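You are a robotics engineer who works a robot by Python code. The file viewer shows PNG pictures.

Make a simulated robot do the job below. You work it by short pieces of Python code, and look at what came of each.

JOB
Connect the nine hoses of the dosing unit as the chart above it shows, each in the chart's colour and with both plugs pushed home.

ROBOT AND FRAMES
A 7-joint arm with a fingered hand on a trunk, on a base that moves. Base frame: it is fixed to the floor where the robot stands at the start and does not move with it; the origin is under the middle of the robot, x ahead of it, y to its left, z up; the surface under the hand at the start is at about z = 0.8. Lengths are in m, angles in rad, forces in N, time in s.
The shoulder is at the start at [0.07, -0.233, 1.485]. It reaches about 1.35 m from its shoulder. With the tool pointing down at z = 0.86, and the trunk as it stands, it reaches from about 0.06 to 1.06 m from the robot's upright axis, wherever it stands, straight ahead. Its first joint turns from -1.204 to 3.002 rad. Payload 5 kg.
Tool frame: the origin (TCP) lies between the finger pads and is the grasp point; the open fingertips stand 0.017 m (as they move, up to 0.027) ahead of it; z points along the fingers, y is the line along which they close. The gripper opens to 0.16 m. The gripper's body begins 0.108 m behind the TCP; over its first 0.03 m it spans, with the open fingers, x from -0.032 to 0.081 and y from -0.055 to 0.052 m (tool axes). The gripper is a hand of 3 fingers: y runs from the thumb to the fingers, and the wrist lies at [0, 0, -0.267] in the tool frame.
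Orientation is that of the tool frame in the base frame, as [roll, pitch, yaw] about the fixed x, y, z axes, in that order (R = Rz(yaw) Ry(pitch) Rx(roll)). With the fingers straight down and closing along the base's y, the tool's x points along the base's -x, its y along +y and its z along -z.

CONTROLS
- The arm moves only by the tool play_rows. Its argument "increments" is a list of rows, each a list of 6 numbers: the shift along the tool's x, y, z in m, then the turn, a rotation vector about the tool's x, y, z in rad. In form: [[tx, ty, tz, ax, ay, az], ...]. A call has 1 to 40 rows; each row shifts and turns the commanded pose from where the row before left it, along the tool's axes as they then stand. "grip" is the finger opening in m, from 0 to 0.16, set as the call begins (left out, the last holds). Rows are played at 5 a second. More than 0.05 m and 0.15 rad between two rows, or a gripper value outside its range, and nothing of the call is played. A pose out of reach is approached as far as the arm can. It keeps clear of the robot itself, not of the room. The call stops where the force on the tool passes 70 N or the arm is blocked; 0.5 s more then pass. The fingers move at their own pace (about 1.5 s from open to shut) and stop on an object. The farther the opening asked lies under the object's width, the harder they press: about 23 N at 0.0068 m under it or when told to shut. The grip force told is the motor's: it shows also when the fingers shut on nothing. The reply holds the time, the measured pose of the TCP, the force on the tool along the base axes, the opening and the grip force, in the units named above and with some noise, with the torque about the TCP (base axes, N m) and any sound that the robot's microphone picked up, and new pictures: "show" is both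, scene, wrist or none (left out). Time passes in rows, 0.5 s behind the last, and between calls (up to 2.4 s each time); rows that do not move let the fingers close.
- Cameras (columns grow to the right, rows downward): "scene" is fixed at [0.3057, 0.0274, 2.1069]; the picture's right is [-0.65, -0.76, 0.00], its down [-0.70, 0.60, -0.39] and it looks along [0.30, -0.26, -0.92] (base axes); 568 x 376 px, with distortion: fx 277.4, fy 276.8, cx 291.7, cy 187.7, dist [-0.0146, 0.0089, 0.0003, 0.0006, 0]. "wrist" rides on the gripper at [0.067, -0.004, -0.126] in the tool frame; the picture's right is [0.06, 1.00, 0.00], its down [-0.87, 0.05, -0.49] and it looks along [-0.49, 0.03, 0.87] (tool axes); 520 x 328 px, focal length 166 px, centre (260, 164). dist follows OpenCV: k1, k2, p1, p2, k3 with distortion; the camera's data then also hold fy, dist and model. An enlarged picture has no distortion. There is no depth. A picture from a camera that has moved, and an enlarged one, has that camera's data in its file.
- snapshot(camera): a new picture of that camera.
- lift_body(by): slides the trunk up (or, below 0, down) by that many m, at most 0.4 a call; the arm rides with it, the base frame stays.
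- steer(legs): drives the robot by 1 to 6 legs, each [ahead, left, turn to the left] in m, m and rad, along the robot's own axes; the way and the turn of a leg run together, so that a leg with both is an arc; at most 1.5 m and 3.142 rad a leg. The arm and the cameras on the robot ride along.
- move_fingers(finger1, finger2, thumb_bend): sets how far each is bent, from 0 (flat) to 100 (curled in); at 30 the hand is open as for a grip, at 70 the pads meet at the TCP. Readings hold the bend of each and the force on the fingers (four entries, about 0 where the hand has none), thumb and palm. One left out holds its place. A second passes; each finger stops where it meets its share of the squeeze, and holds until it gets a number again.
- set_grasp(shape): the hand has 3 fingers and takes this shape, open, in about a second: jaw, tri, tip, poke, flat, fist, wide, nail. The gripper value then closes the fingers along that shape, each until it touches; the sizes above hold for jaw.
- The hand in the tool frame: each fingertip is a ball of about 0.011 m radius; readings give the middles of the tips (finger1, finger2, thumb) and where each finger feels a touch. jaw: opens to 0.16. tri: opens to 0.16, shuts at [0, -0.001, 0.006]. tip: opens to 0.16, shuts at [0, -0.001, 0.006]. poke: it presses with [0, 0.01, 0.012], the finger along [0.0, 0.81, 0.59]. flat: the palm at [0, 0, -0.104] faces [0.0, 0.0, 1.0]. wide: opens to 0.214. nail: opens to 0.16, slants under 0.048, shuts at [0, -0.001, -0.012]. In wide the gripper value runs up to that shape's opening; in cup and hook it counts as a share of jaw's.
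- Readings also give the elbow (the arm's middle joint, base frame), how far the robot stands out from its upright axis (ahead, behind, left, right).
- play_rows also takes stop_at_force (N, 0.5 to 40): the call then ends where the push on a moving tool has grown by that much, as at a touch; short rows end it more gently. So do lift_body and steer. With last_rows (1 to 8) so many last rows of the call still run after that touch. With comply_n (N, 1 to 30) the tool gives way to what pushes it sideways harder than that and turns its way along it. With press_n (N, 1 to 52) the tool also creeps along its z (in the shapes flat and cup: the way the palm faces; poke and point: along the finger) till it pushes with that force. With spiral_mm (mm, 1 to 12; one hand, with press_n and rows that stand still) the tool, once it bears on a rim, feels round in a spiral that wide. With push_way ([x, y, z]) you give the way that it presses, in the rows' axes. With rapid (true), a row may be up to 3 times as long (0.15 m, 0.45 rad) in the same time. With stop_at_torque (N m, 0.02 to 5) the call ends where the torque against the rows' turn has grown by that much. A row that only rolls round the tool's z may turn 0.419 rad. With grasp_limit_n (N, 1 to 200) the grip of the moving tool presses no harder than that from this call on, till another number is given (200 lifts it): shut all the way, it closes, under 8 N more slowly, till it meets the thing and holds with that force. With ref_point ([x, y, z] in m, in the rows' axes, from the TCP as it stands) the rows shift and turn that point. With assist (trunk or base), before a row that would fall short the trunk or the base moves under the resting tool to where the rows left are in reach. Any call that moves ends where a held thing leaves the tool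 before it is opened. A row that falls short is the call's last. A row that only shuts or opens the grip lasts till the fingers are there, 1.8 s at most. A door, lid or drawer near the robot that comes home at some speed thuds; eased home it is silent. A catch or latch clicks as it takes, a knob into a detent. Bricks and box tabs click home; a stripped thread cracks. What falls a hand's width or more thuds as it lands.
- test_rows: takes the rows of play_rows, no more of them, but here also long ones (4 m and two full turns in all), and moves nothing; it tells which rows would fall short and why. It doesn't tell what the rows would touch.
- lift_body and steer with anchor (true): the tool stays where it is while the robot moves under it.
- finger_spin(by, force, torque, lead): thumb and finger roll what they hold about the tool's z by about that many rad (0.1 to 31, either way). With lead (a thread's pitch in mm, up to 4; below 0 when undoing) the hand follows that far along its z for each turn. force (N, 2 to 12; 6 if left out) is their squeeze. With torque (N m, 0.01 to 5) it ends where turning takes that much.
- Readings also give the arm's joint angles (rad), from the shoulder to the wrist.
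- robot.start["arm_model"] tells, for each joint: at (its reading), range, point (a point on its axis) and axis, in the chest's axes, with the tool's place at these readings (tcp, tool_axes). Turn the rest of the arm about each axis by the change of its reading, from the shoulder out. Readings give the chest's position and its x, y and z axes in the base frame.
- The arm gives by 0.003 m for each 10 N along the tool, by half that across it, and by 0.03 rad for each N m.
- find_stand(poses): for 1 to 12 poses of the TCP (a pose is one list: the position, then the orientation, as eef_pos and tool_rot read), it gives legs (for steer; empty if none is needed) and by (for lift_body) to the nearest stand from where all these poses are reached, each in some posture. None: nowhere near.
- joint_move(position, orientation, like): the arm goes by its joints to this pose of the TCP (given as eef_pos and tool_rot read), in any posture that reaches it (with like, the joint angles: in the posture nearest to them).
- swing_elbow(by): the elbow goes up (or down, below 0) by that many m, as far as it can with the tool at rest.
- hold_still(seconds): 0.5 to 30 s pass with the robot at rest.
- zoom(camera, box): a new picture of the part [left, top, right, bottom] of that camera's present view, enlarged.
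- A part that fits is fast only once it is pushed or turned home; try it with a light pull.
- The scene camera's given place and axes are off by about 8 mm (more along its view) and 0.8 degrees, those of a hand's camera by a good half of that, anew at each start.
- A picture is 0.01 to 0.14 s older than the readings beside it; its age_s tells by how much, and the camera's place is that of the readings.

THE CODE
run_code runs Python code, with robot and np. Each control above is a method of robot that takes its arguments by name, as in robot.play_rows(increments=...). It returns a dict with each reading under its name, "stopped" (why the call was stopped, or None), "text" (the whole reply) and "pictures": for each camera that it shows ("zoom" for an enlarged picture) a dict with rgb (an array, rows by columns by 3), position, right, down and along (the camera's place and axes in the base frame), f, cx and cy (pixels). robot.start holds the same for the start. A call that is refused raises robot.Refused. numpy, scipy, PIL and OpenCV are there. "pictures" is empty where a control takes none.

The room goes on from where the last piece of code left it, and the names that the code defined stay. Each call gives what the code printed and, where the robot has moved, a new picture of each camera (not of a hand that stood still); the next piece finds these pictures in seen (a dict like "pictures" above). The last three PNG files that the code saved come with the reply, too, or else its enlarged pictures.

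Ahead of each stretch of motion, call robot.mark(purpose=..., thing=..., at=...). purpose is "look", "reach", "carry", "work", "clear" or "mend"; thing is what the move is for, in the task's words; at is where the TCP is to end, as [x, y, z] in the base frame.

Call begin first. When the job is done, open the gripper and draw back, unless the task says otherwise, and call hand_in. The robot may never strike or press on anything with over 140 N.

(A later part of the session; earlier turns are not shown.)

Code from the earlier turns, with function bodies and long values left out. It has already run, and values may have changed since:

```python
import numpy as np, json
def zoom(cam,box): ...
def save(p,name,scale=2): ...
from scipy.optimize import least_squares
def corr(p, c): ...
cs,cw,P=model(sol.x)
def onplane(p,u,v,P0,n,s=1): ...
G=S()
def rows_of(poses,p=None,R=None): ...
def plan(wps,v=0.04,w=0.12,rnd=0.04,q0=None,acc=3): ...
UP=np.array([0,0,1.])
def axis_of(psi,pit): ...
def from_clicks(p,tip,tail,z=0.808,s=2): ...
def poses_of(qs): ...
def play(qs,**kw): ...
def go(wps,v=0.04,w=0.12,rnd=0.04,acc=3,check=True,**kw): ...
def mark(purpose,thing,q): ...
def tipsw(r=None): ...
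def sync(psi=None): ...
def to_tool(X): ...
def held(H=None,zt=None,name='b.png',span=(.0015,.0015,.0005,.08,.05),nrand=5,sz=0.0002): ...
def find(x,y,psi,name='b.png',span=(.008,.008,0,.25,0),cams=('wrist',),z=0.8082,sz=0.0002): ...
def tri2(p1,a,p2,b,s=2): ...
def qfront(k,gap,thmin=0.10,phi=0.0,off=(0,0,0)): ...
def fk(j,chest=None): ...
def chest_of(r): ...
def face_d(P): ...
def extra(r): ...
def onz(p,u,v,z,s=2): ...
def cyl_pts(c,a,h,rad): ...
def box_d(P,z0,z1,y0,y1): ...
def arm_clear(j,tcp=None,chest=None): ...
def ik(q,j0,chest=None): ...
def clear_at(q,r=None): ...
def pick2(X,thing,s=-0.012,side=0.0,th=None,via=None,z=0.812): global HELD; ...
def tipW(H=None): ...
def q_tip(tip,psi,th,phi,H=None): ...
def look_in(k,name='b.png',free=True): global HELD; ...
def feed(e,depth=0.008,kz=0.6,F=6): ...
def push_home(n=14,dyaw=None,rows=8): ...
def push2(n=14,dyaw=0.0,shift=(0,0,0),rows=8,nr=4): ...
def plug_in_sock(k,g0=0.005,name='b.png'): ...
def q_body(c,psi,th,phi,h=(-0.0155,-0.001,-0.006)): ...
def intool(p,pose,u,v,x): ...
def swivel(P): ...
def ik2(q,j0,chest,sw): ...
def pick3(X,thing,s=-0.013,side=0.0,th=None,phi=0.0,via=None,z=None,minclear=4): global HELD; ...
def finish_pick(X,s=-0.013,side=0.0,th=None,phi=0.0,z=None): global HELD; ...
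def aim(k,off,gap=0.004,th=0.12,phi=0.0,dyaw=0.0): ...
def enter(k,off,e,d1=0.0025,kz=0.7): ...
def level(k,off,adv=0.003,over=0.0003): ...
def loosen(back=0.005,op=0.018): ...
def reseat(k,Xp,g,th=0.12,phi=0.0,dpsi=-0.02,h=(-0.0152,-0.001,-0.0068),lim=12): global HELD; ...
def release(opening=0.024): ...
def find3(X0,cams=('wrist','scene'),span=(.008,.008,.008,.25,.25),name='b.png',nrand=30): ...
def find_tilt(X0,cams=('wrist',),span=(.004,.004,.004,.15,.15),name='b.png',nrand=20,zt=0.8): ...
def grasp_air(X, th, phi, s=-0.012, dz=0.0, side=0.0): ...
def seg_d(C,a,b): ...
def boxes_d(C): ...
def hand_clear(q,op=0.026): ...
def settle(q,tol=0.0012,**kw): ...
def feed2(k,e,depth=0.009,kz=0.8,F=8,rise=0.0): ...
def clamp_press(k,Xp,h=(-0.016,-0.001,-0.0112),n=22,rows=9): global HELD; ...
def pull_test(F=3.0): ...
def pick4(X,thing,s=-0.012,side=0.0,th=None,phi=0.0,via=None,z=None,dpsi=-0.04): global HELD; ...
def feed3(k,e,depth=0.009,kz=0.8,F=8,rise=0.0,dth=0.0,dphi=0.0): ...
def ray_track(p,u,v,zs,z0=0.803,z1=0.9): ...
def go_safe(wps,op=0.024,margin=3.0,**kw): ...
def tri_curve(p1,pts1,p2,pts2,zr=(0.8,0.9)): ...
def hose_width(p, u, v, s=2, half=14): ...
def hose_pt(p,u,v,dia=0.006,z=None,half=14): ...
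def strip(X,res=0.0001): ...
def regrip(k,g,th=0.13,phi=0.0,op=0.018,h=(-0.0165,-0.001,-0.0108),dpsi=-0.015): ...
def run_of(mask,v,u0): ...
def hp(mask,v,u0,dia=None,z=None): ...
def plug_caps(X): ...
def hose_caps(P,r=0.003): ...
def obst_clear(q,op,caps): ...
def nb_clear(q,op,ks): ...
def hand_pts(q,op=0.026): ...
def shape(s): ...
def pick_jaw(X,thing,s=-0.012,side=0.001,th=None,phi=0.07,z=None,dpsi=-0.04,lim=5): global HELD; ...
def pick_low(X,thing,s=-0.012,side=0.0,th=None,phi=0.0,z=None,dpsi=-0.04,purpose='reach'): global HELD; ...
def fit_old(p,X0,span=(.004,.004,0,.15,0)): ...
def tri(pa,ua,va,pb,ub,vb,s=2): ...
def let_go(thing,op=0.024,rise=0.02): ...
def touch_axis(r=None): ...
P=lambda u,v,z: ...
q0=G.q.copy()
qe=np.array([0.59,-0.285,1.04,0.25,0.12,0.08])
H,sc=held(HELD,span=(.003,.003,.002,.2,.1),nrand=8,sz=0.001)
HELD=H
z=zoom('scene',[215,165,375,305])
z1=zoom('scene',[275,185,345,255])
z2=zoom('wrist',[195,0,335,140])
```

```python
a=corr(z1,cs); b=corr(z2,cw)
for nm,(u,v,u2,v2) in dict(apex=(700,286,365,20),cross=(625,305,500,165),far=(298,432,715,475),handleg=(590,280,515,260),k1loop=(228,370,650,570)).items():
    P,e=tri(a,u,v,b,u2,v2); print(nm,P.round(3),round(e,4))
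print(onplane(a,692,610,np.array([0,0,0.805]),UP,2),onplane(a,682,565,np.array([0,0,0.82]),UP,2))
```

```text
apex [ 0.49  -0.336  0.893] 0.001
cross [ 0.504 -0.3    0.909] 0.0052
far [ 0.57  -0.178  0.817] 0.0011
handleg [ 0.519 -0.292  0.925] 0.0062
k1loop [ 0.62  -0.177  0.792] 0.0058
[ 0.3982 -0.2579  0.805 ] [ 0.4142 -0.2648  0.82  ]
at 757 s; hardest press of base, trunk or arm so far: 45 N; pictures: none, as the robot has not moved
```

```python
sync(); qe=np.array([0.565,-0.285,1.20,0.45,0.10,0.03]); mark('carry','blue hose',qe)
r=go_safe([qe],op=0.008,v=0.022,w=0.08); tipsw()
z1=zoom('scene',[265,175,365,265]); save(z1,'a.png',2)
```

```text
least room plug M2H 133.4 at row 0 of 10
t 759.2 pos [0.5649, -0.2822, 1.1871] F [-0.8, 0.4, -0.7] open 0.0054 ff 12.7 stop None j [1.953, 1.038, -2.08, 1.744, -1.255, 0.155, 0.237]
   pinch [ 0.5639 -0.2831  1.199   0.4477  0.106   0.0294] off mm [-1.  2. -1.] rot mrad [ 2.1 -5.7 -2.5]
  F [-0.8, 0.4, -0.7] forces [6.8, 5.8, 11.6] ff 12.7 tips [[0.0148, 0.0104, -0.0112], [-0.0157, 0.0149, -0.0122], [-0.0001, -0.0166, -0.0127]] 
  world [[0.5462, -0.28, 1.197], [0.5715, -0.2629, 1.2013], [0.5711, -0.298, 1.1992]] touch [[0.5537, -0.2848, 1.1888], [0.5744, -0.2706, 1.1992], [0.5687, -0.2896, 1.1972]] t 759.2
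at 760 s; hardest press of base, trunk or arm so far: 45 N; pictures: scene, wrist, a.png
```

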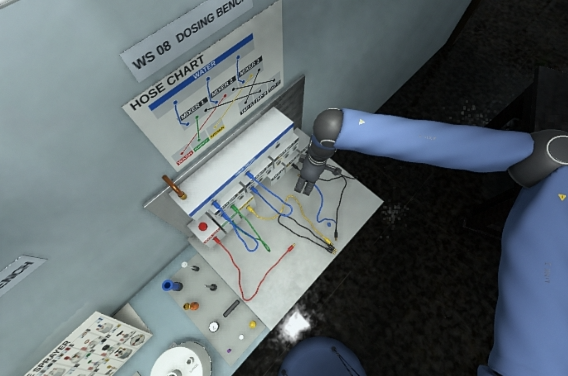

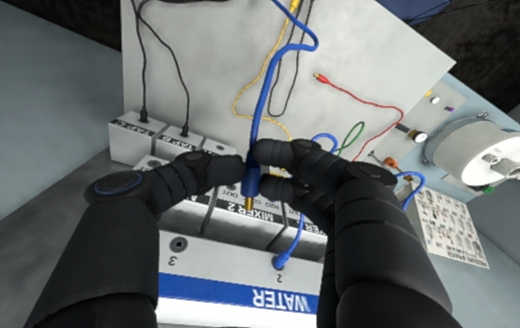

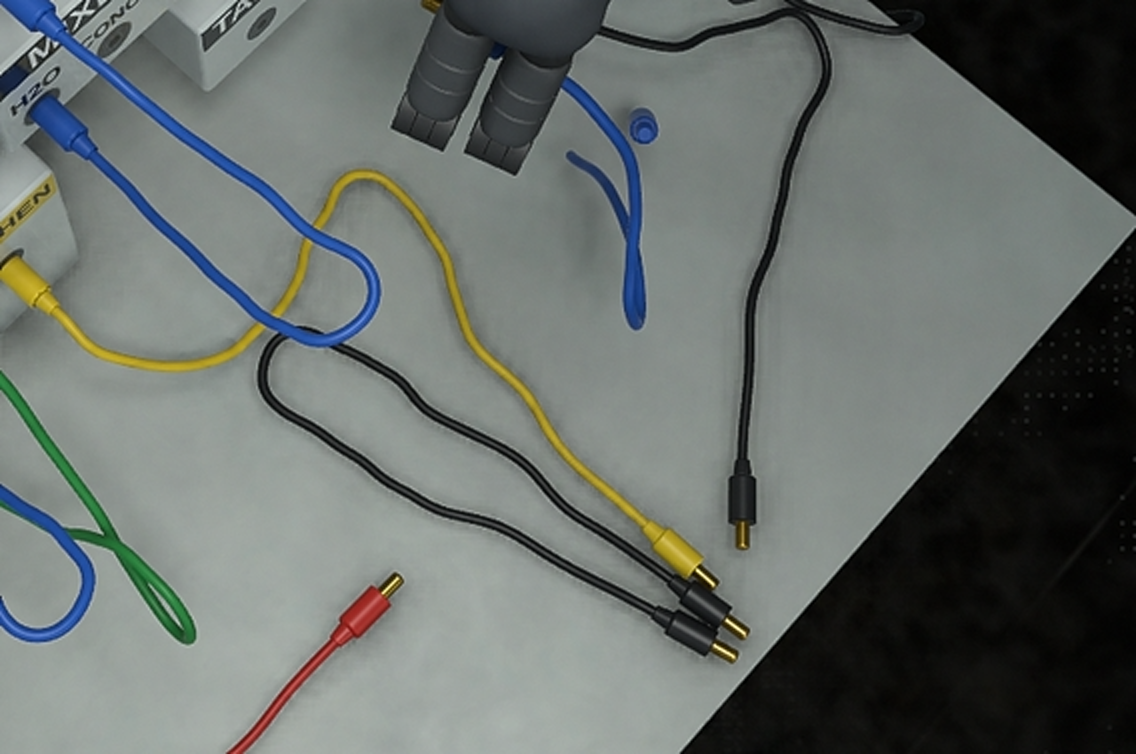

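```python
r=robot.hold_still(seconds=1.0); G.last=r
z1=zoom('scene',[275,165,355,245]); save(z1,'a.png',2)
w=robot.snapshot(camera='wrist')['pictures']['wrist']; save(w,'b.png',2)
```

```text
at 766 s; hardest press of base, trunk or arm so far: 45 N; pictures: scene, wrist, a.png, b.png
```

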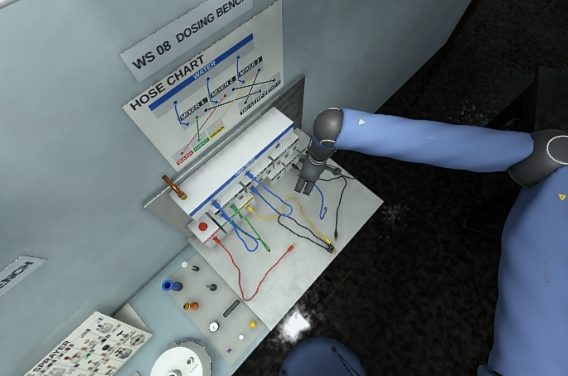

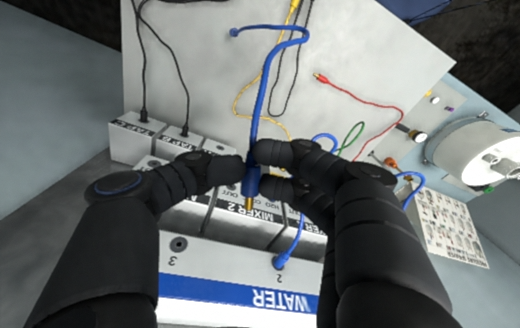

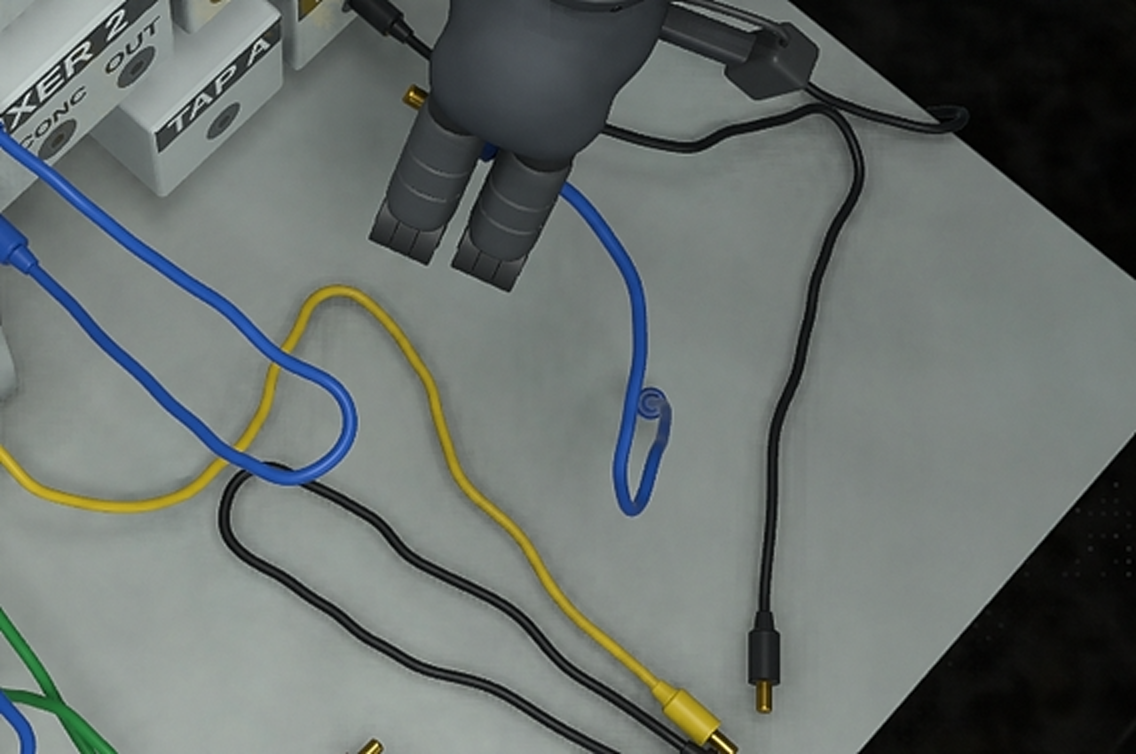

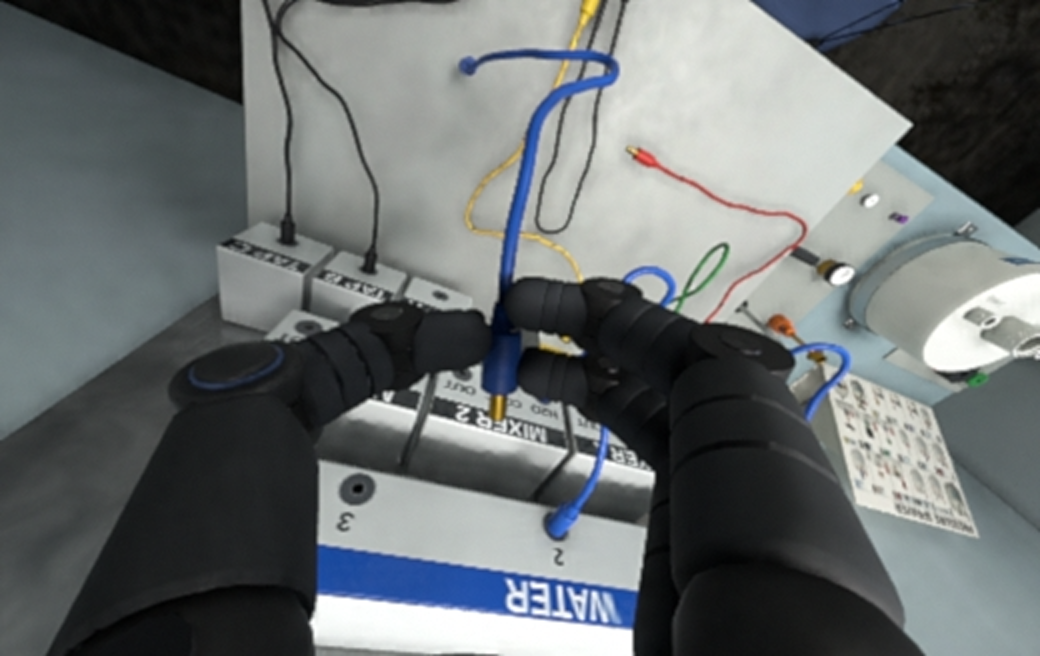

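```python
sync(); qe=np.array([0.565,-0.385,0.812,0.2,0.07,0.0]); mark('carry','blue hose',qe)
r=go_safe([[0.58,-0.44,1.19,0.25,0.09,0.0],[0.57,-0.435,1.08,0.2,0.08,0],[0.56,-0.39,0.93,0.2,0.07,0],[0.562,-0.385,0.87,0.2,0.07,0]],op=0.008,v=0.024,w=0.08,rnd=0.04); tipsw()
z1=zoom('scene',[285,150,385,250]); save(z1,'a.png',2)
```

```text
least room plug TB 140.1 at row 20 of 22
t 770.6 pos [0.563, -0.3843, 0.8574] F [-0.4, -0.2, 0.5] open 0.0054 ff 12.9 stop None j [1.508, 0.958, -2.197, 1.401, -0.827, 0.049, 0.274]
   pinch [ 0.5622 -0.3845  0.8694  0.2038  0.07    0.0026] off mm [ 0.2  0.5 -0.6] rot mrad [2.5 0.5 3.8]
  F [-0.4, -0.2, 0.5] forces [7.2, 5.6, 11.6] ff 12.9 tips [[0.0148, 0.0104, -0.0112], [-0.0157, 0.0149, -0.0122], [0.0005, -0.0163, -0.014]] 
  world [[0.5457, -0.3773, 0.8676], [0.5745, -0.3667, 0.8707], [0.5649, -0.4006, 0.8713]] touch [[0.5513, -0.3835, 0.8594], [0.5757, -0.3747, 0.8691], [0.5648, -0.3919, 0.8678]] t 770.6
at 771 s; hardest press of base, trunk or arm so far: 45 N; pictures: scene, wrist, a.png
```

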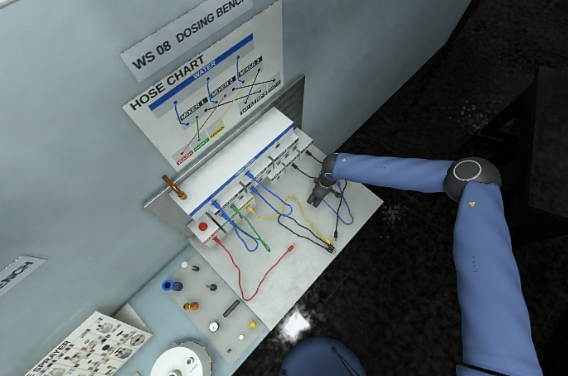

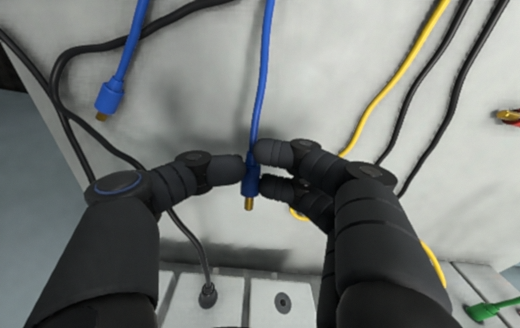

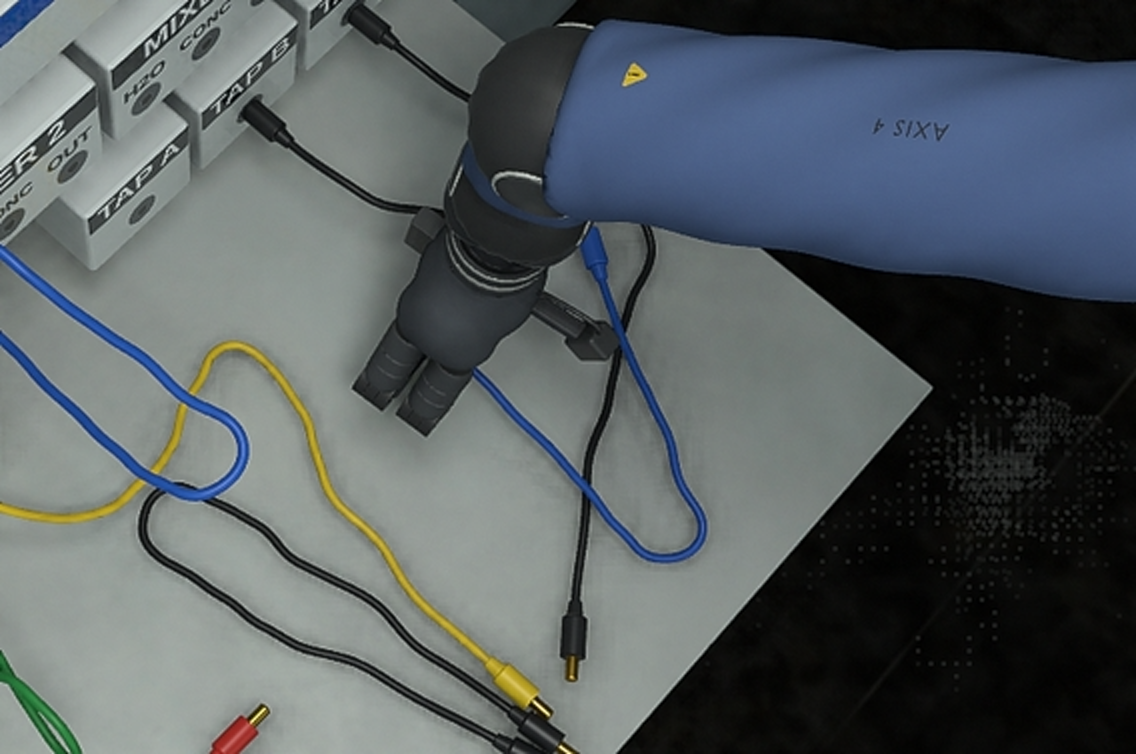

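```python
sync(); 
r=go([[0.562,-0.385,0.824,0.2,0.07,0]],v=0.014,acc=2,check=False); sync()
r=go([[0.562,-0.385,0.808,0.2,0.07,0]],v=0.005,acc=1,check=False,stop_at_force=2.5); tipsw()
q=let_go('blue hose',op=0.024,rise=0.03)
X,s=find(0.572,-0.383,0.17); XB2=X.copy()
z1=zoom('scene',[305,220,350,265]); save(z1,'a.png',2)
```

```text
t 772.0 pos [0.5626, -0.3843, 0.8086] F [0.1, 0.2, -0.1] open 0.0054 ff 13.2 stop None j [1.426, 0.92, -2.183, 1.332, -0.773, 0.045, 0.271]
   pinch [ 0.5618 -0.3845  0.8206  0.1946  0.069   0.0004] off mm [-0.2  0.5 -3.4] rot mrad [ 0.2  1.1 -5.4]
t 773.2 pos [0.564, -0.3849, 0.8014] F [-0.1, 0.0, 1.0] open 0.0053 ff 13.1 stop stopped in row 3: the force on the tool changed by as much as was asked; the commanded pose now lies on the row's line, as far along as the tool got j [1.412, 0.913, -2.176, 1.314, -0.768, 0.051, 0.265]
   pinch [ 0.5632 -0.3851  0.8134  0.1946  0.07   -0.0006] off mm [0. 0. 0.] rot mrad [0. 0. 0.]
  F [-0.1, 0.0, 1.0] forces [9.3, 5.7, 12.7] ff 13.1 tips [[0.0148, 0.0104, -0.0112], [-0.0149, 0.0144, -0.0109], [0.0005, -0.0163, -0.014]] 
  world [[0.5467, -0.3777, 0.8115], [0.575, -0.368, 0.8133], [0.5657, -0.4012, 0.8153]] touch [[0.5524, -0.3844, 0.8049], [0.5768, -0.3752, 0.8139], [0.5658, -0.392, 0.8115]] t 773.2
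t 776.0 pos [0.5643, -0.3846, 0.8333] F [-0.3, -0.2, 0.7] open 0.0245 ff 0.2 stop None j [1.454, 0.942, -2.164, 1.361, -0.813, 0.04, 0.265]
   pinch [ 0.5635 -0.3848  0.8453  0.1936  0.07   -0.0006] off mm [ 2.3 -0.5 -0. ] rot mrad [-0.4 -1.9 -1.4]
plug [ 0.5761 -0.384   0.8083  0.1662  0.0302] score 0.96
at 776 s; hardest press of base, trunk or arm so far: 45 N; pictures: scene, wrist, b.png, a.png
```

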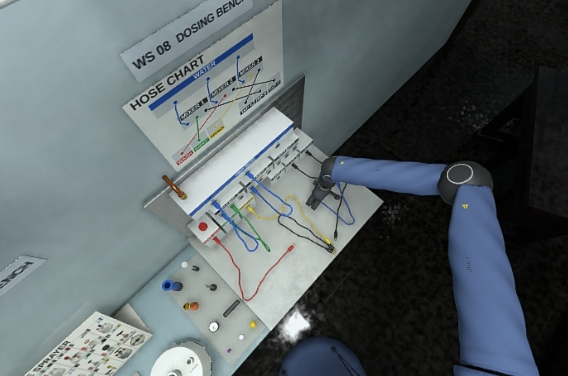

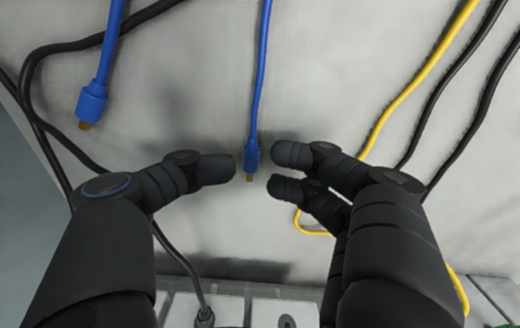

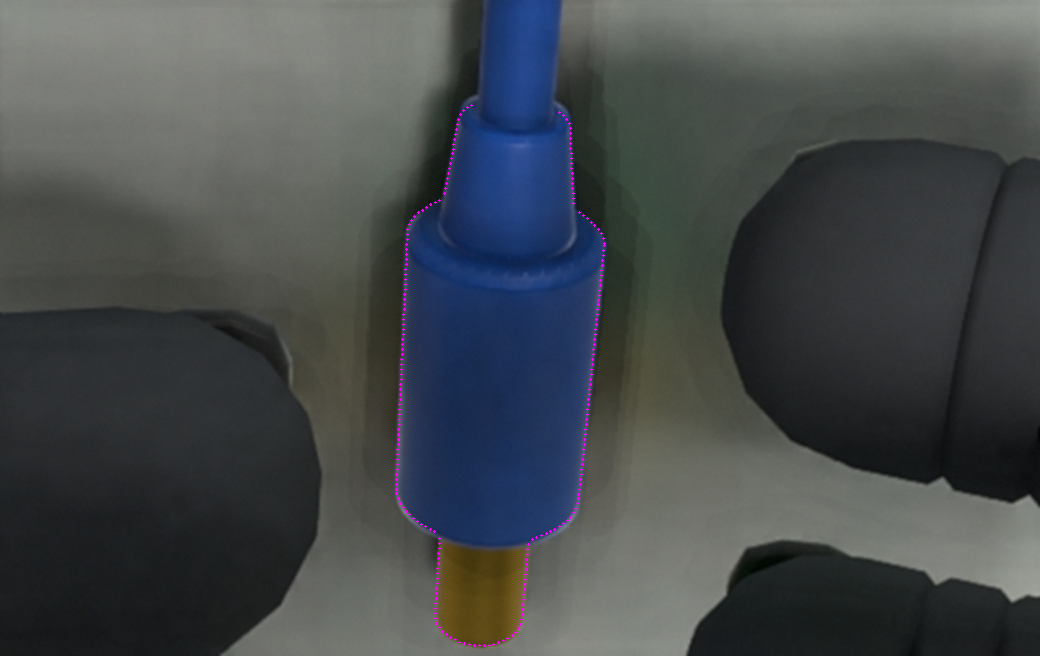

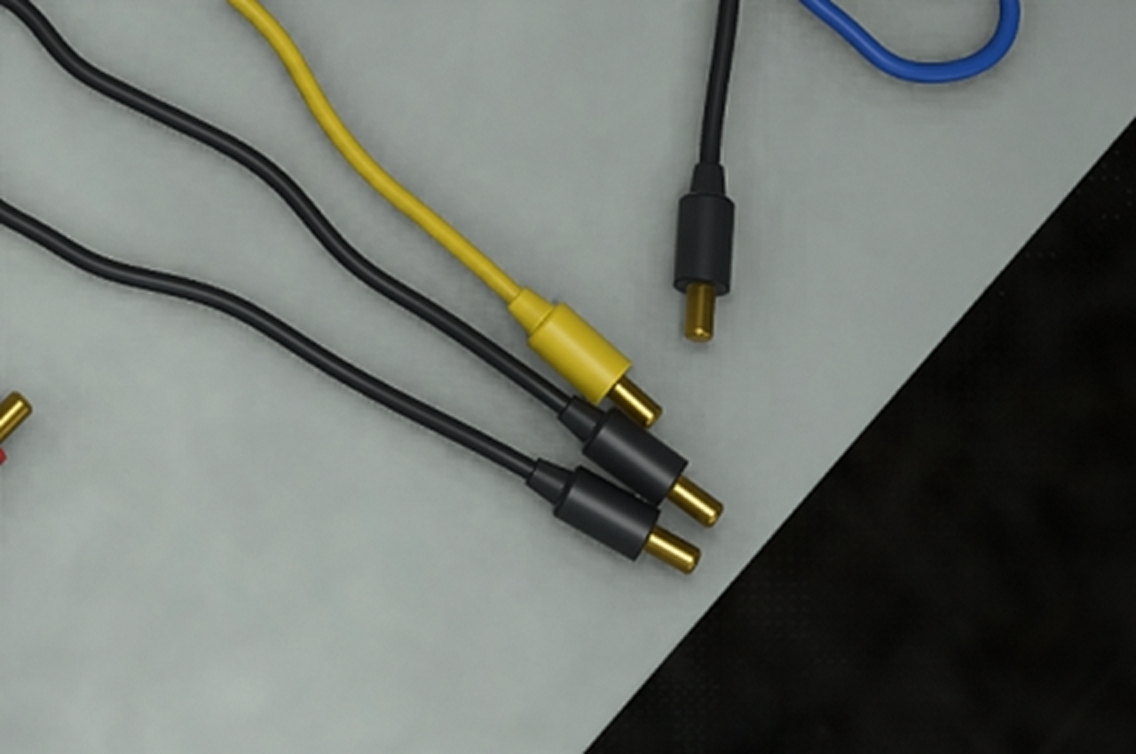

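```python
a=corr(z1,cs)
XL=from_clicks(a,(697,566),(530,470)); XR=from_clicks(a,(718,518),(565,405)); XY=from_clicks(a,(658,420),(515,297)); X3=from_clicks(a,(699,340),(710,165))
out=[]
for nm,X0 in (('L',XL),('R',XR),('Y',XY),('K3',X3)):
    X,s=find(X0[0],X0[1],X0[3],name='c.png',cams=('scene',),span=(.002,.002,0,.08,0)); out.append(X)
XL,XR,XY,X3=out
for P in [(1136,125),(860,420),(585,754)]: print(onplane(a,*P,np.array([0,0,0.8]),UP,2).round(3))
```

```text
plug [ 0.3432 -0.2576  0.8082 -2.8113  0.0145] score 0.82
plug [ 0.3493 -0.2741  0.8082 -2.9375 -0.0033] score 0.77
plug [ 0.3798 -0.2825  0.8082 -3.0668  0.0059] score 0.58
plug [ 0.3787 -0.3305  0.8082  2.3025 -0.0063] score 0.96
[ 0.322 -0.452  0.8  ]
[ 0.315 -0.331  0.8  ]
[ 0.3  -0.21  0.8 ]
at 776 s; hardest press of base, trunk or arm so far: 45 N; pictures: c.png
```

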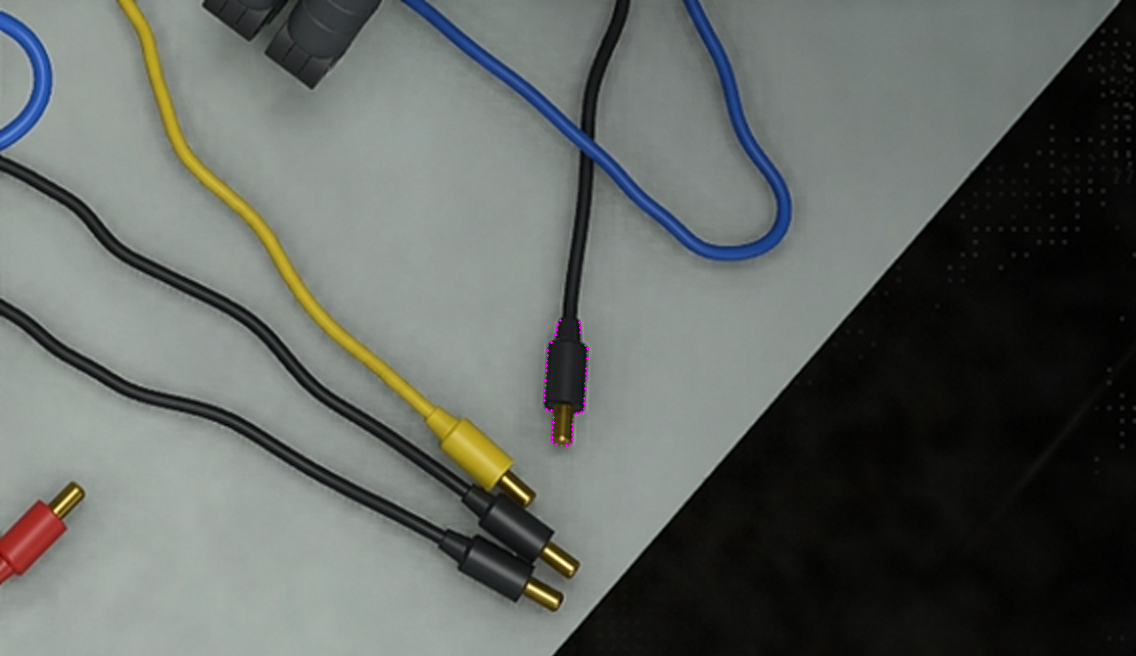

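```python
psi=XL[3]+2*np.pi
aL=axis_of(XL[3],0); uL=np.array([-aL[1],aL[0],0])
def q_groove(X,th,phi,op,s=-0.012,lat=0.0088,zf=0.8252):
    psi=X[3]%(2*np.pi); a=axis_of(X[3],0); u=np.array([-a[1],a[0],0])
    def f(x):
        C,rr=hand_pts(np.r_[x,psi,th,phi],op); f2=C[36]-X[:3]; t=C[0]-X[:3]
        return [f2@u-lat,C[36][2]-zf,t@a-s]
    x=least_squares(f,X[:3]).x; return np.r_[x,psi,th,phi]
for th in (0.087,0.2):
  for phi in (0.25,0.3,0.35,0.4):
    q=q_groove(XL,th,phi,0.014); C,rr=hand_pts(q,0.014)
    print(th,phi,q.round(4),[ ((C[i]-XL[:3])@aL*1000).round(1) for i in (0,18,36)],[ ((C[i]-XL[:3])@uL*1000).round(1) for i in (0,18,36)],[C[i][2].round(4) for i in (0,18,36)],
      [tuple(np.round(np.array(obst_clear(q,0.014,plug_caps(X)))*1000,1)) for X in (XL,XR,XY)])
q=q_groove(XL,0.087,0.33,0.014); sync()
qs=plan([[0.50,-0.34,0.90,1.0,0.08,0.05],[0.38,-0.26,0.90,2.9,0.087,0.25],q+[0,0,0.04,0,0,0]],v=0.03,w=0.14); print(len(qs))
print(robot.test_rows(increments=rows_of(poses_of(qs[:40])))['text'])
```

```text
0.087 0.25 [ 0.3516 -0.2449  0.8192  3.4719  0.087   0.25  ] [np.float64(-12.0), np.float64(-26.9), np.float64(2.9)] [np.float64(-27.7), np.float64(9.4), np.float64(8.8)] [np.float64(0.8145), np.float64(0.8227), np.float64(0.8252)] [(np.float64(-0.9), np.float64(3.0)), (np.float64(-1.1), np.float64(3.0)), (np.float64(6.6), np.float64(3.0))]
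0.087 0.3 [ 0.3517 -0.2452  0.8183  3.4719  0.087   0.3   ] [np.float64(-12.0), np.float64(-26.9), np.float64(2.9)] [np.float64(-27.1), np.float64(9.6), np.float64(8.8)] [np.float64(0.8127), np.float64(0.8227), np.float64(0.8252)] [(np.float64(-0.9), np.float64(1.2)), (np.float64(-1.1), np.float64(1.2)), (np.float64(7.1), np.float64(1.2))]
0.087 0.35 [ 0.3518 -0.2456  0.8175  3.4719  0.087   0.35  ] [np.float64(-12.0), np.float64(-26.9), np.float64(2.9)] [np.float64(-26.4), np.float64(9.7), np.float64(8.8)] [np.float64(0.8109), np.float64(0.8228), np.float64(0.8252)] [(np.float64(-0.9), np.float64(-1.2)), (np.float64(-1.1), np.float64(-1.2)), (np.float64(7.5), np.float64(-1.2))]
0.087 0.4 [ 0.3519 -0.246   0.8166  3.4719  0.087   0.4   ] [np.float64(-12.0), np.float64(-26.9), np.float64(2.9)] [np.float64(-25.7), np.float64(9.8), np.float64(8.8)] [np.float64(0.8092), np.float64(0.8228), np.float64(0.8252)] [(np.float64(-0.9), np.float64(-4.2)), (np.float64(-1.1), np.float64(-4.2)), (np.float64(8.0), np.float64(-4.2))]
0.2 0.25 [ 0.3517 -0.2453  0.8176  3.4719  0.2     0.25  ] [np.float64(-12.0), np.float64(-26.7), np.float64(2.7)] [np.float64(-27.3), np.float64(10.3), np.float64(8.8)] [np.float64(0.8129), np.float64(0.8194), np.float64(0.8252)] [(np.float64(-0.9), np.float64(1.4)), (np.float64(-1.1), np.float64(1.4)), (np.float64(3.5), np.float64(1.4))]
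0.2 0.3 [ 0.3518 -0.2457  0.8167  3.4719  0.2     0.3   ] [np.float64(-12.0), np.float64(-26.7), np.float64(2.7)] [np.float64(-26.6), np.float64(10.6), np.float64(8.8)] [np.float64(0.8111), np.float64(0.8195), np.float64(0.8252)] [(np.float64(-0.9), np.float64(-0.4)), (np.float64(-1.1), np.float64(-0.4)), (np.float64(4.0), np.float64(-0.4))]
0.2 0.35 [ 0.352  -0.2461  0.8159  3.4719  0.2     0.35  ] [np.float64(-12.0), np.float64(-26.7), np.float64(2.7)] [np.float64(-25.9), np.float64(10.8), np.float64(8.8)] [np.float64(0.8094), np.float64(0.8196), np.float64(0.8252)] [(np.float64(-0.9), np.float64(-2.9)), (np.float64(-1.1), np.float64(-2.9)), (np.float64(4.4), np.float64(-2.9))]
0.2 0.4 [ 0.3521 -0.2466  0.8151  3.4719  0.2     0.4   ] [np.float64(-12.0), np.float64(-26.7), np.float64(2.7)] [np.float64(-25.0), np.float64(11.1), np.float64(8.8)] [np.float64(0.8077), np.float64(0.8197), np.float64(0.8252)] [(np.float64(-0.9), np.float64(-5.9)), (np.float64(-1.2), np.float64(-5.9)), (np.float64(4.8), np.float64(-5.9))]
26
every row is in reach
fingertips at the last pose, as now bent (base frame): [[0.374, -0.263, 0.862], [0.345, -0.272, 0.865], [0.345, -0.225, 0.849]]
at 776 s; hardest press of base, trunk or arm so far: 45 N; pictures: scene, wrist
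```

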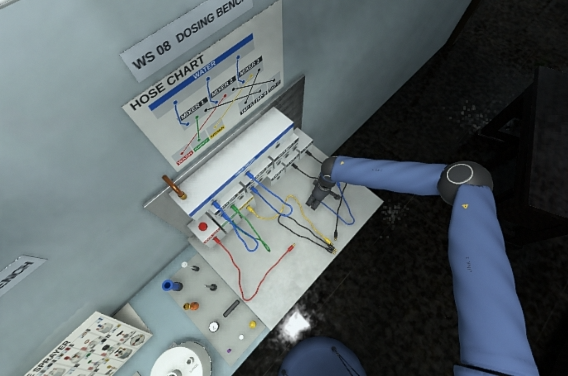

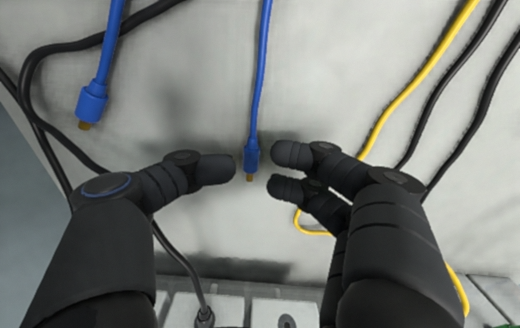

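```python
gq=q_groove(XL,0.15,0.25,0.014); mark('reach','black hose plug',gq)
r=go_safe([[0.53,-0.365,0.885,0.6,0.08,0.03],[0.39,-0.27,0.89,2.8,0.13,0.2],gq+[0,0,0.032,0,0,0]],op=0.024,v=0.03,w=0.14,grip=0.014)
XL2,s=find(XL[0],XL[1],XL[3],span=(.004,.004,0,.1,0)); XR2,s=find(XR[0],XR[1],XR[3],name='c.png',span=(.003,.003,0,.1,0)); tipsw()
```

```text
least room plug TB 142.0 at row 0 of 26
t 781.7 pos [0.3509, -0.2526, 0.8369] F [0.2, 0.2, -0.5] open 0.0133 ff 0.0 stop None j [1.44, 0.873, -2.222, 1.885, -1.159, -0.407, -2.429]
   pinch [ 0.3517 -0.2492  0.8484  3.4773  0.1549  0.2507] off mm [-0.  -4.1 -1.9] rot mrad [-2.2  4.2  4.2]
plug [ 0.3441 -0.2558  0.8082 -2.8209  0.0587] score 0.86
plug [ 0.3499 -0.2723  0.8082 -2.9481  0.0339] score 0.83
  F [0.2, 0.2, -0.5] forces [0.0, 0.1, 0.0] ff 0.0 tips [[0.0161, 0.0175, -0.0116], [-0.0152, 0.0173, -0.0121], [0.0008, -0.0196, -0.0131]] 
  world [[0.3725, -0.2607, 0.8499], [0.3428, -0.2694, 0.855], [0.3463, -0.2307, 0.8445]] touch [] t 781.7
at 782 s; hardest press of base, trunk or arm so far: 45 N; pictures: scene, wrist, b.png, c.png
```

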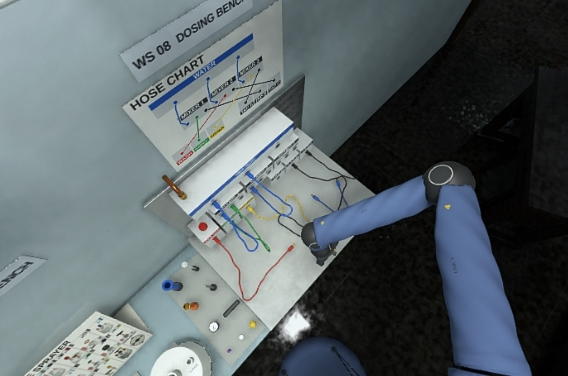

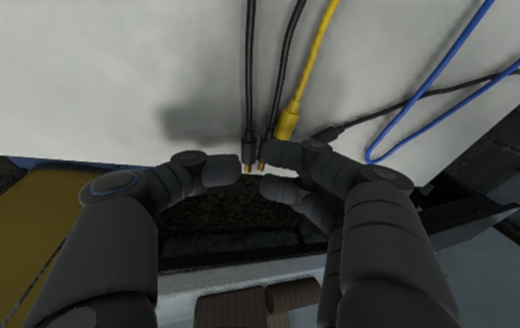

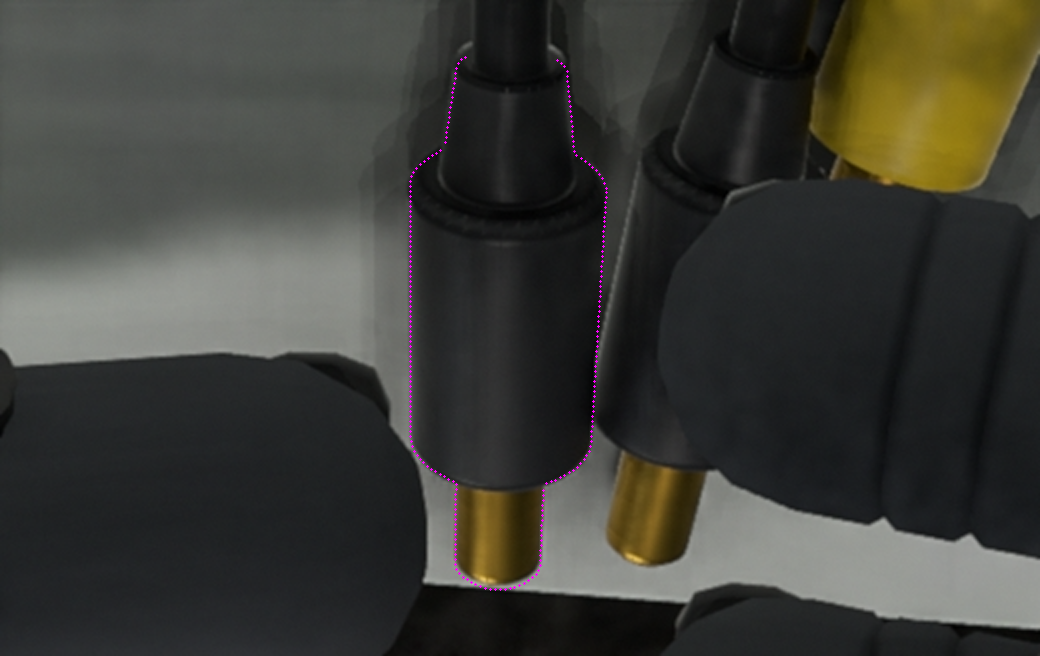

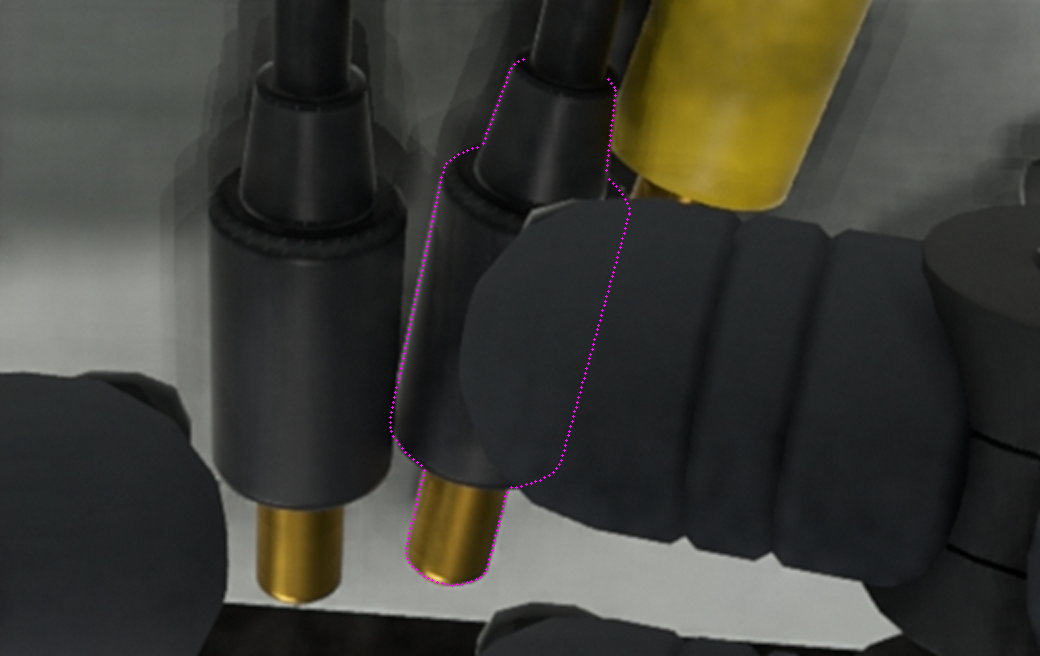

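```python
XL=XL2.copy(); XL[4]=0; XR=XR2.copy(); XR[4]=0
gq=q_groove(XL,0.15,0.25,0.0133,lat=0.0115); sync()
r=go([gq+[0,0,0.012,0,0,0]],v=0.012,acc=2,check=False); sync()
r=go([gq+[0,0,0.004,0,0,0],gq+[0,0,-0.007,0,0,0]],v=0.005,w=0.06,acc=1,rnd=0.002,stop_at_force=2.5,check=False); extra(r); tipsw()
print((to_tool(XL)[0]*1000).round(1))
r=robot.play_rows(increments=[[0]*6],grip=0.0,grasp_limit_n=5,press_n=3); G.last=r; tipsw(); extra(r)
HELD=to_tool(XL); H,sc=held(HELD,span=(.003,.003,.001,.25,.05),nrand=10,sz=0.001); sync()
```

```text
t 782.9 pos [0.3512, -0.2503, 0.8174] F [-0.7, 0.3, 0.6] open 0.0133 ff 0.0 stop None j [1.367, 0.874, -2.155, 1.848, -1.169, -0.436, -2.44]
   pinch [ 0.3519 -0.2469  0.8289  3.4624  0.1488  0.2549] off mm [-1.6 -0.6 -1.5] rot mrad [-4.3 -2.6  0.4]
t 784.2 pos [0.3512, -0.2523, 0.8065] F [1.0, -1.0, 3.0] open 0.0134 ff 0.1 stop stopped in row 4: the force on the tool changed by as much as was asked; the commanded pose now lies on the row's line, as far along as the tool got j [1.351, 0.878, -2.154, 1.833, -1.145, -0.435, -2.464]
   pinch [ 0.3519 -0.249   0.818   3.4617  0.1443  0.2441] off mm [0. 0. 0.] rot mrad [0. 0. 0.]
  F [1.0, -1.0, 3.0] forces [0.0, 2.3, 0.0] ff 0.1 tips [[0.0161, 0.0175, -0.0116], [-0.0152, 0.0173, -0.0121], [0.0008, -0.0196, -0.0131]] 
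  world [[0.3726, -0.2608, 0.8196], [0.3428, -0.2692, 0.8244], [0.3468, -0.2305, 0.8142]] touch [None, [0.3471, -0.2723, 0.8146], None] t 784.2
[-10.4   4.    1.7]
  F [0.2, 0.7, 3.3] forces [1.3, 5.2, 5.2] ff 5.0 tips [[0.0149, 0.0119, -0.0115], [-0.0149, 0.015, -0.0129], [-0.0002, -0.0159, -0.0136]] 
  world [[0.3692, -0.2557, 0.8183], [0.3419, -0.2664, 0.8246], [0.3465, -0.2337, 0.8157]] touch [[0.3611, -0.2528, 0.8081], [0.3446, -0.2641, 0.8126], [0.3457, -0.2456, 0.8059]] t 785.4
held [ 0.3425 -0.2512  0.8074 -2.8239  0.0351] score 0.73 in tool mm [-10.1  -0.7   1.4] [-0.994  0.004  0.111]
at 786 s; hardest press of base, trunk or arm so far: 45 N; pictures: scene, wrist, b.png
```

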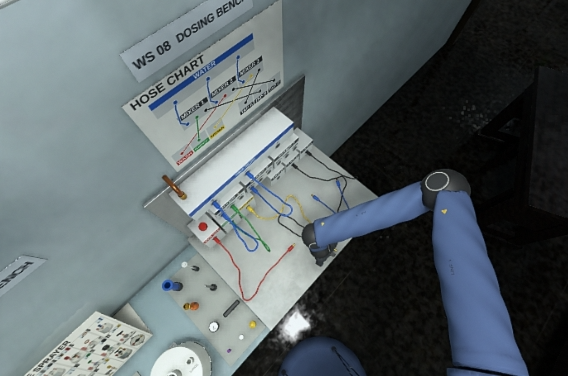

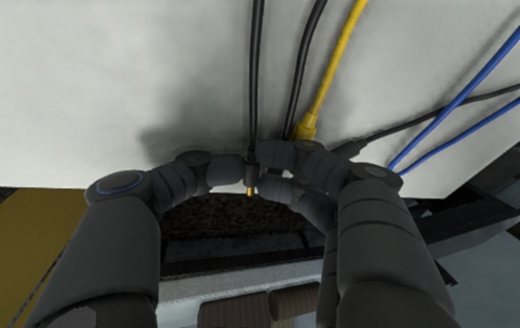

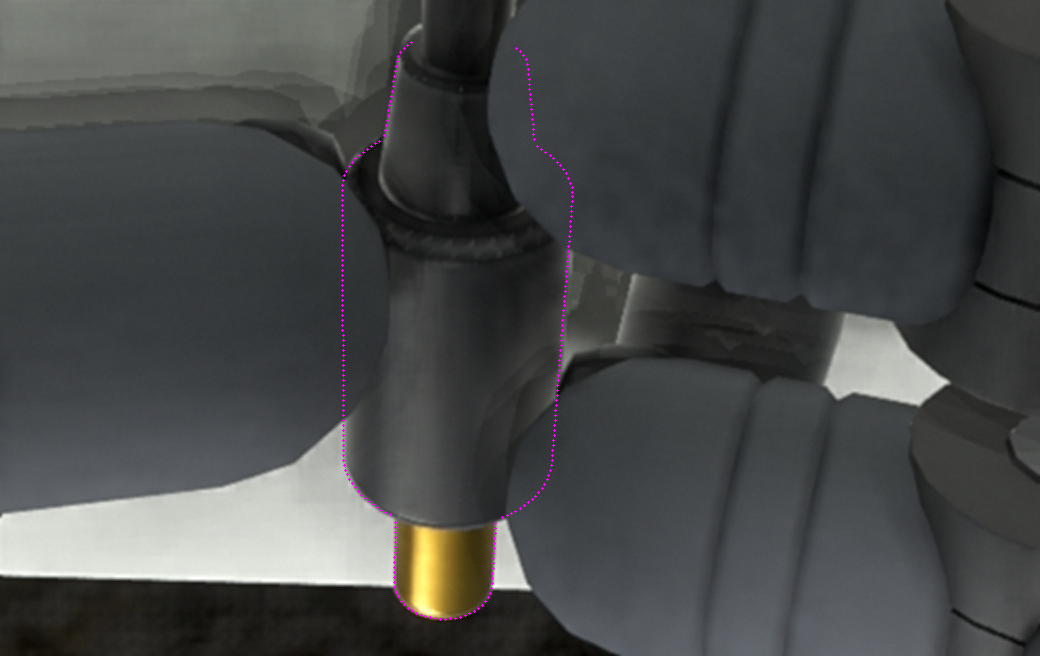

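```python
HELD=H; sync(); q0=G.q.copy()
qe=np.array([0.358,-0.188,0.821,3.31,0.12,0.05]); mark('carry','black hose plug',qe)
r=go([q0+[0,0.004,0.006,0,0,0],[0.355,-0.21,0.8245,3.36,0.13,0.12],qe],v=0.012,w=0.06,rnd=0.01,acc=2,check=False); extra(r); tipsw()
H,sc=held(HELD,span=(.003,.003,.001,.25,.1),nrand=10,sz=0.001)
```

```text
t 787.4 pos [0.3536, -0.1913, 0.8085] F [-0.3, -0.5, 0.0] open 0.0058 ff 5.0 stop None j [1.318, 0.902, -2.065, 1.829, -1.061, -0.284, -2.407]
   pinch [ 0.3549 -0.1904  0.8204  3.3054  0.1222  0.0552] off mm [-3.1 -2.5 -0.6] rot mrad [-5.5  1.3 -4.7]
  F [-0.3, -0.5, 0.0] forces [1.7, 2.8, 4.6] ff 5.0 tips [[0.0149, 0.0119, -0.0115], [-0.0153, 0.0146, -0.0109], [-0.0002, -0.0159, -0.0136]] 
  world [[0.3714, -0.1999, 0.8187], [0.3422, -0.2073, 0.822], [0.3523, -0.1747, 0.8211]] touch [[0.3631, -0.1946, 0.8097], [0.3466, -0.2004, 0.8116], [0.3495, -0.1834, 0.8102]] t 787.4
held [ 0.3479 -0.1905  0.8098 -2.9811 -0.013 ] score 0.79 in tool mm [-9.8 -0.3  1.1] [-0.991 -0.002  0.134]
at 787 s; hardest press of base, trunk or arm so far: 45 N; pictures: scene, wrist, b.png
```

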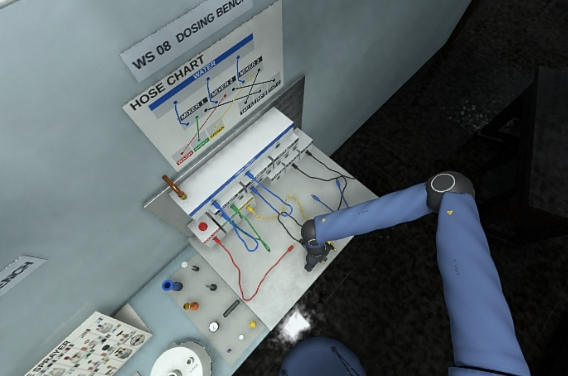

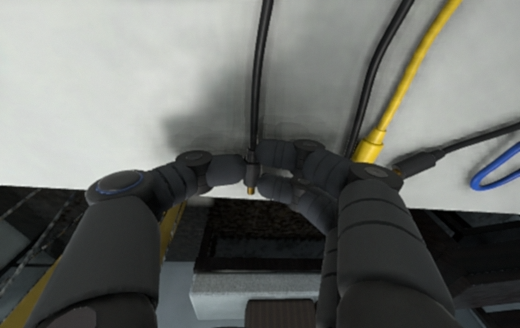

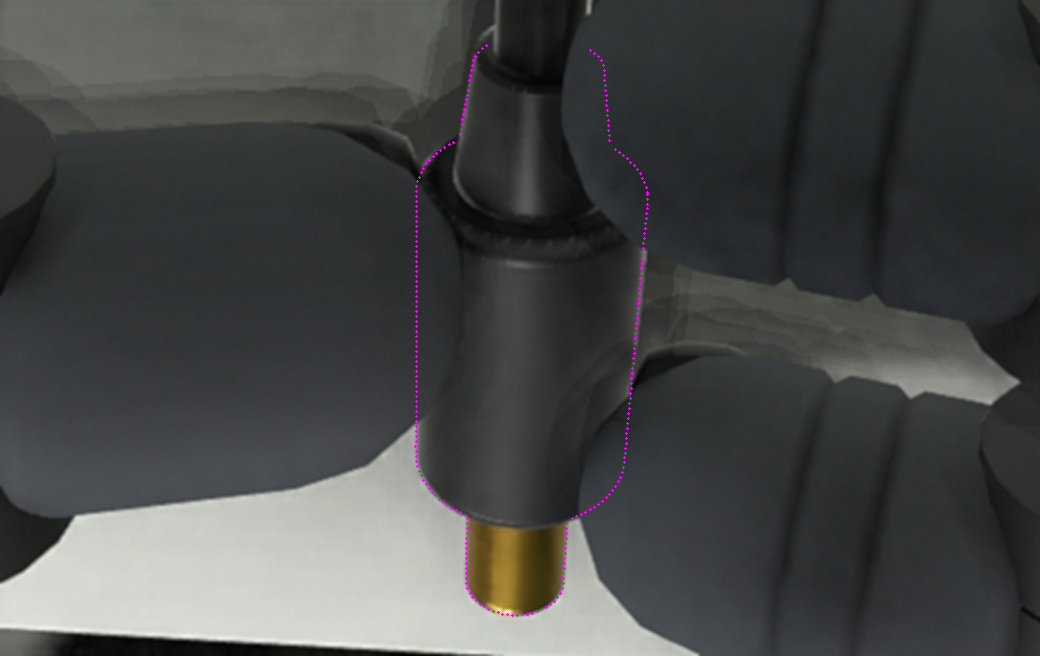

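```python
sync(); q0=G.q.copy(); q1=q0+[0,0,-0.002,0,0,0]
r=play(np.array([q1,q1,q1]),grip=0.022,grasp_limit_n=200); extra(r)
X,s=find(0.348,-0.1905,-2.98,span=(.004,.004,0,.15,0),name='c.png'); X[4]=0
if s>0.6:
    H,sc=pick_low(X,'black hose plug',s=-0.012,th=0.13,phi=0.0)
```

```text
t 788.5 pos [0.3544, -0.1908, 0.8069] F [-0.2, 0.4, 0.0] open 0.0192 ff 0.1 stop None j [1.314, 0.902, -2.065, 1.827, -1.058, -0.284, -2.41]
   pinch [ 0.3558 -0.1899  0.8188  3.3064  0.1252  0.0542] off mm [-3.3 -1.6 -0.8] rot mrad [3.7 4.1 3.1]
plug [ 0.3465 -0.1891  0.8082 -3.0097  0.0266] score 0.90
t 789.8 pos [0.3543, -0.191, 0.8007] F [0.4, 0.2, 2.0] open 0.0219 ff 0.1 stop stopped in row 4: the force on the tool changed by as much as was asked; the commanded pose now lies on the row's line, as far along as the tool got j [1.295, 0.927, -2.042, 1.803, -1.023, -0.229, -2.4]
   pinch [ 0.3559 -0.1909  0.8126  3.2344  0.131  -0.0016] off mm [0. 0. 0.] rot mrad [0. 0. 0.]
before closing [-10.8  -1.   -5.3]
  F [-0.2, 1.1, 1.9] forces [3.0, 2.3, 5.8] ff 5.6 tips [[0.0146, 0.0102, -0.0122], [-0.0152, 0.0151, -0.0113], [-0.0002, -0.0185, -0.0125]] 
  world [[0.3718, -0.1993, 0.8105], [0.3428, -0.2069, 0.8135], [0.3546, -0.1721, 0.8127]] touch [[0.3705, -0.1919, 0.8063], [0.342, -0.1992, 0.811], [0.3565, -0.1815, 0.8104]] t 792.2
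held [ 0.3452 -0.1894  0.8087 -2.9928  0.0216] score 0.94 in tool mm [-12.3  -1.3  -4.8] [-0.993  0.054  0.108]
at 792 s; hardest press of base, trunk or arm so far: 45 N; pictures: scene, wrist, c.png, b.png
```

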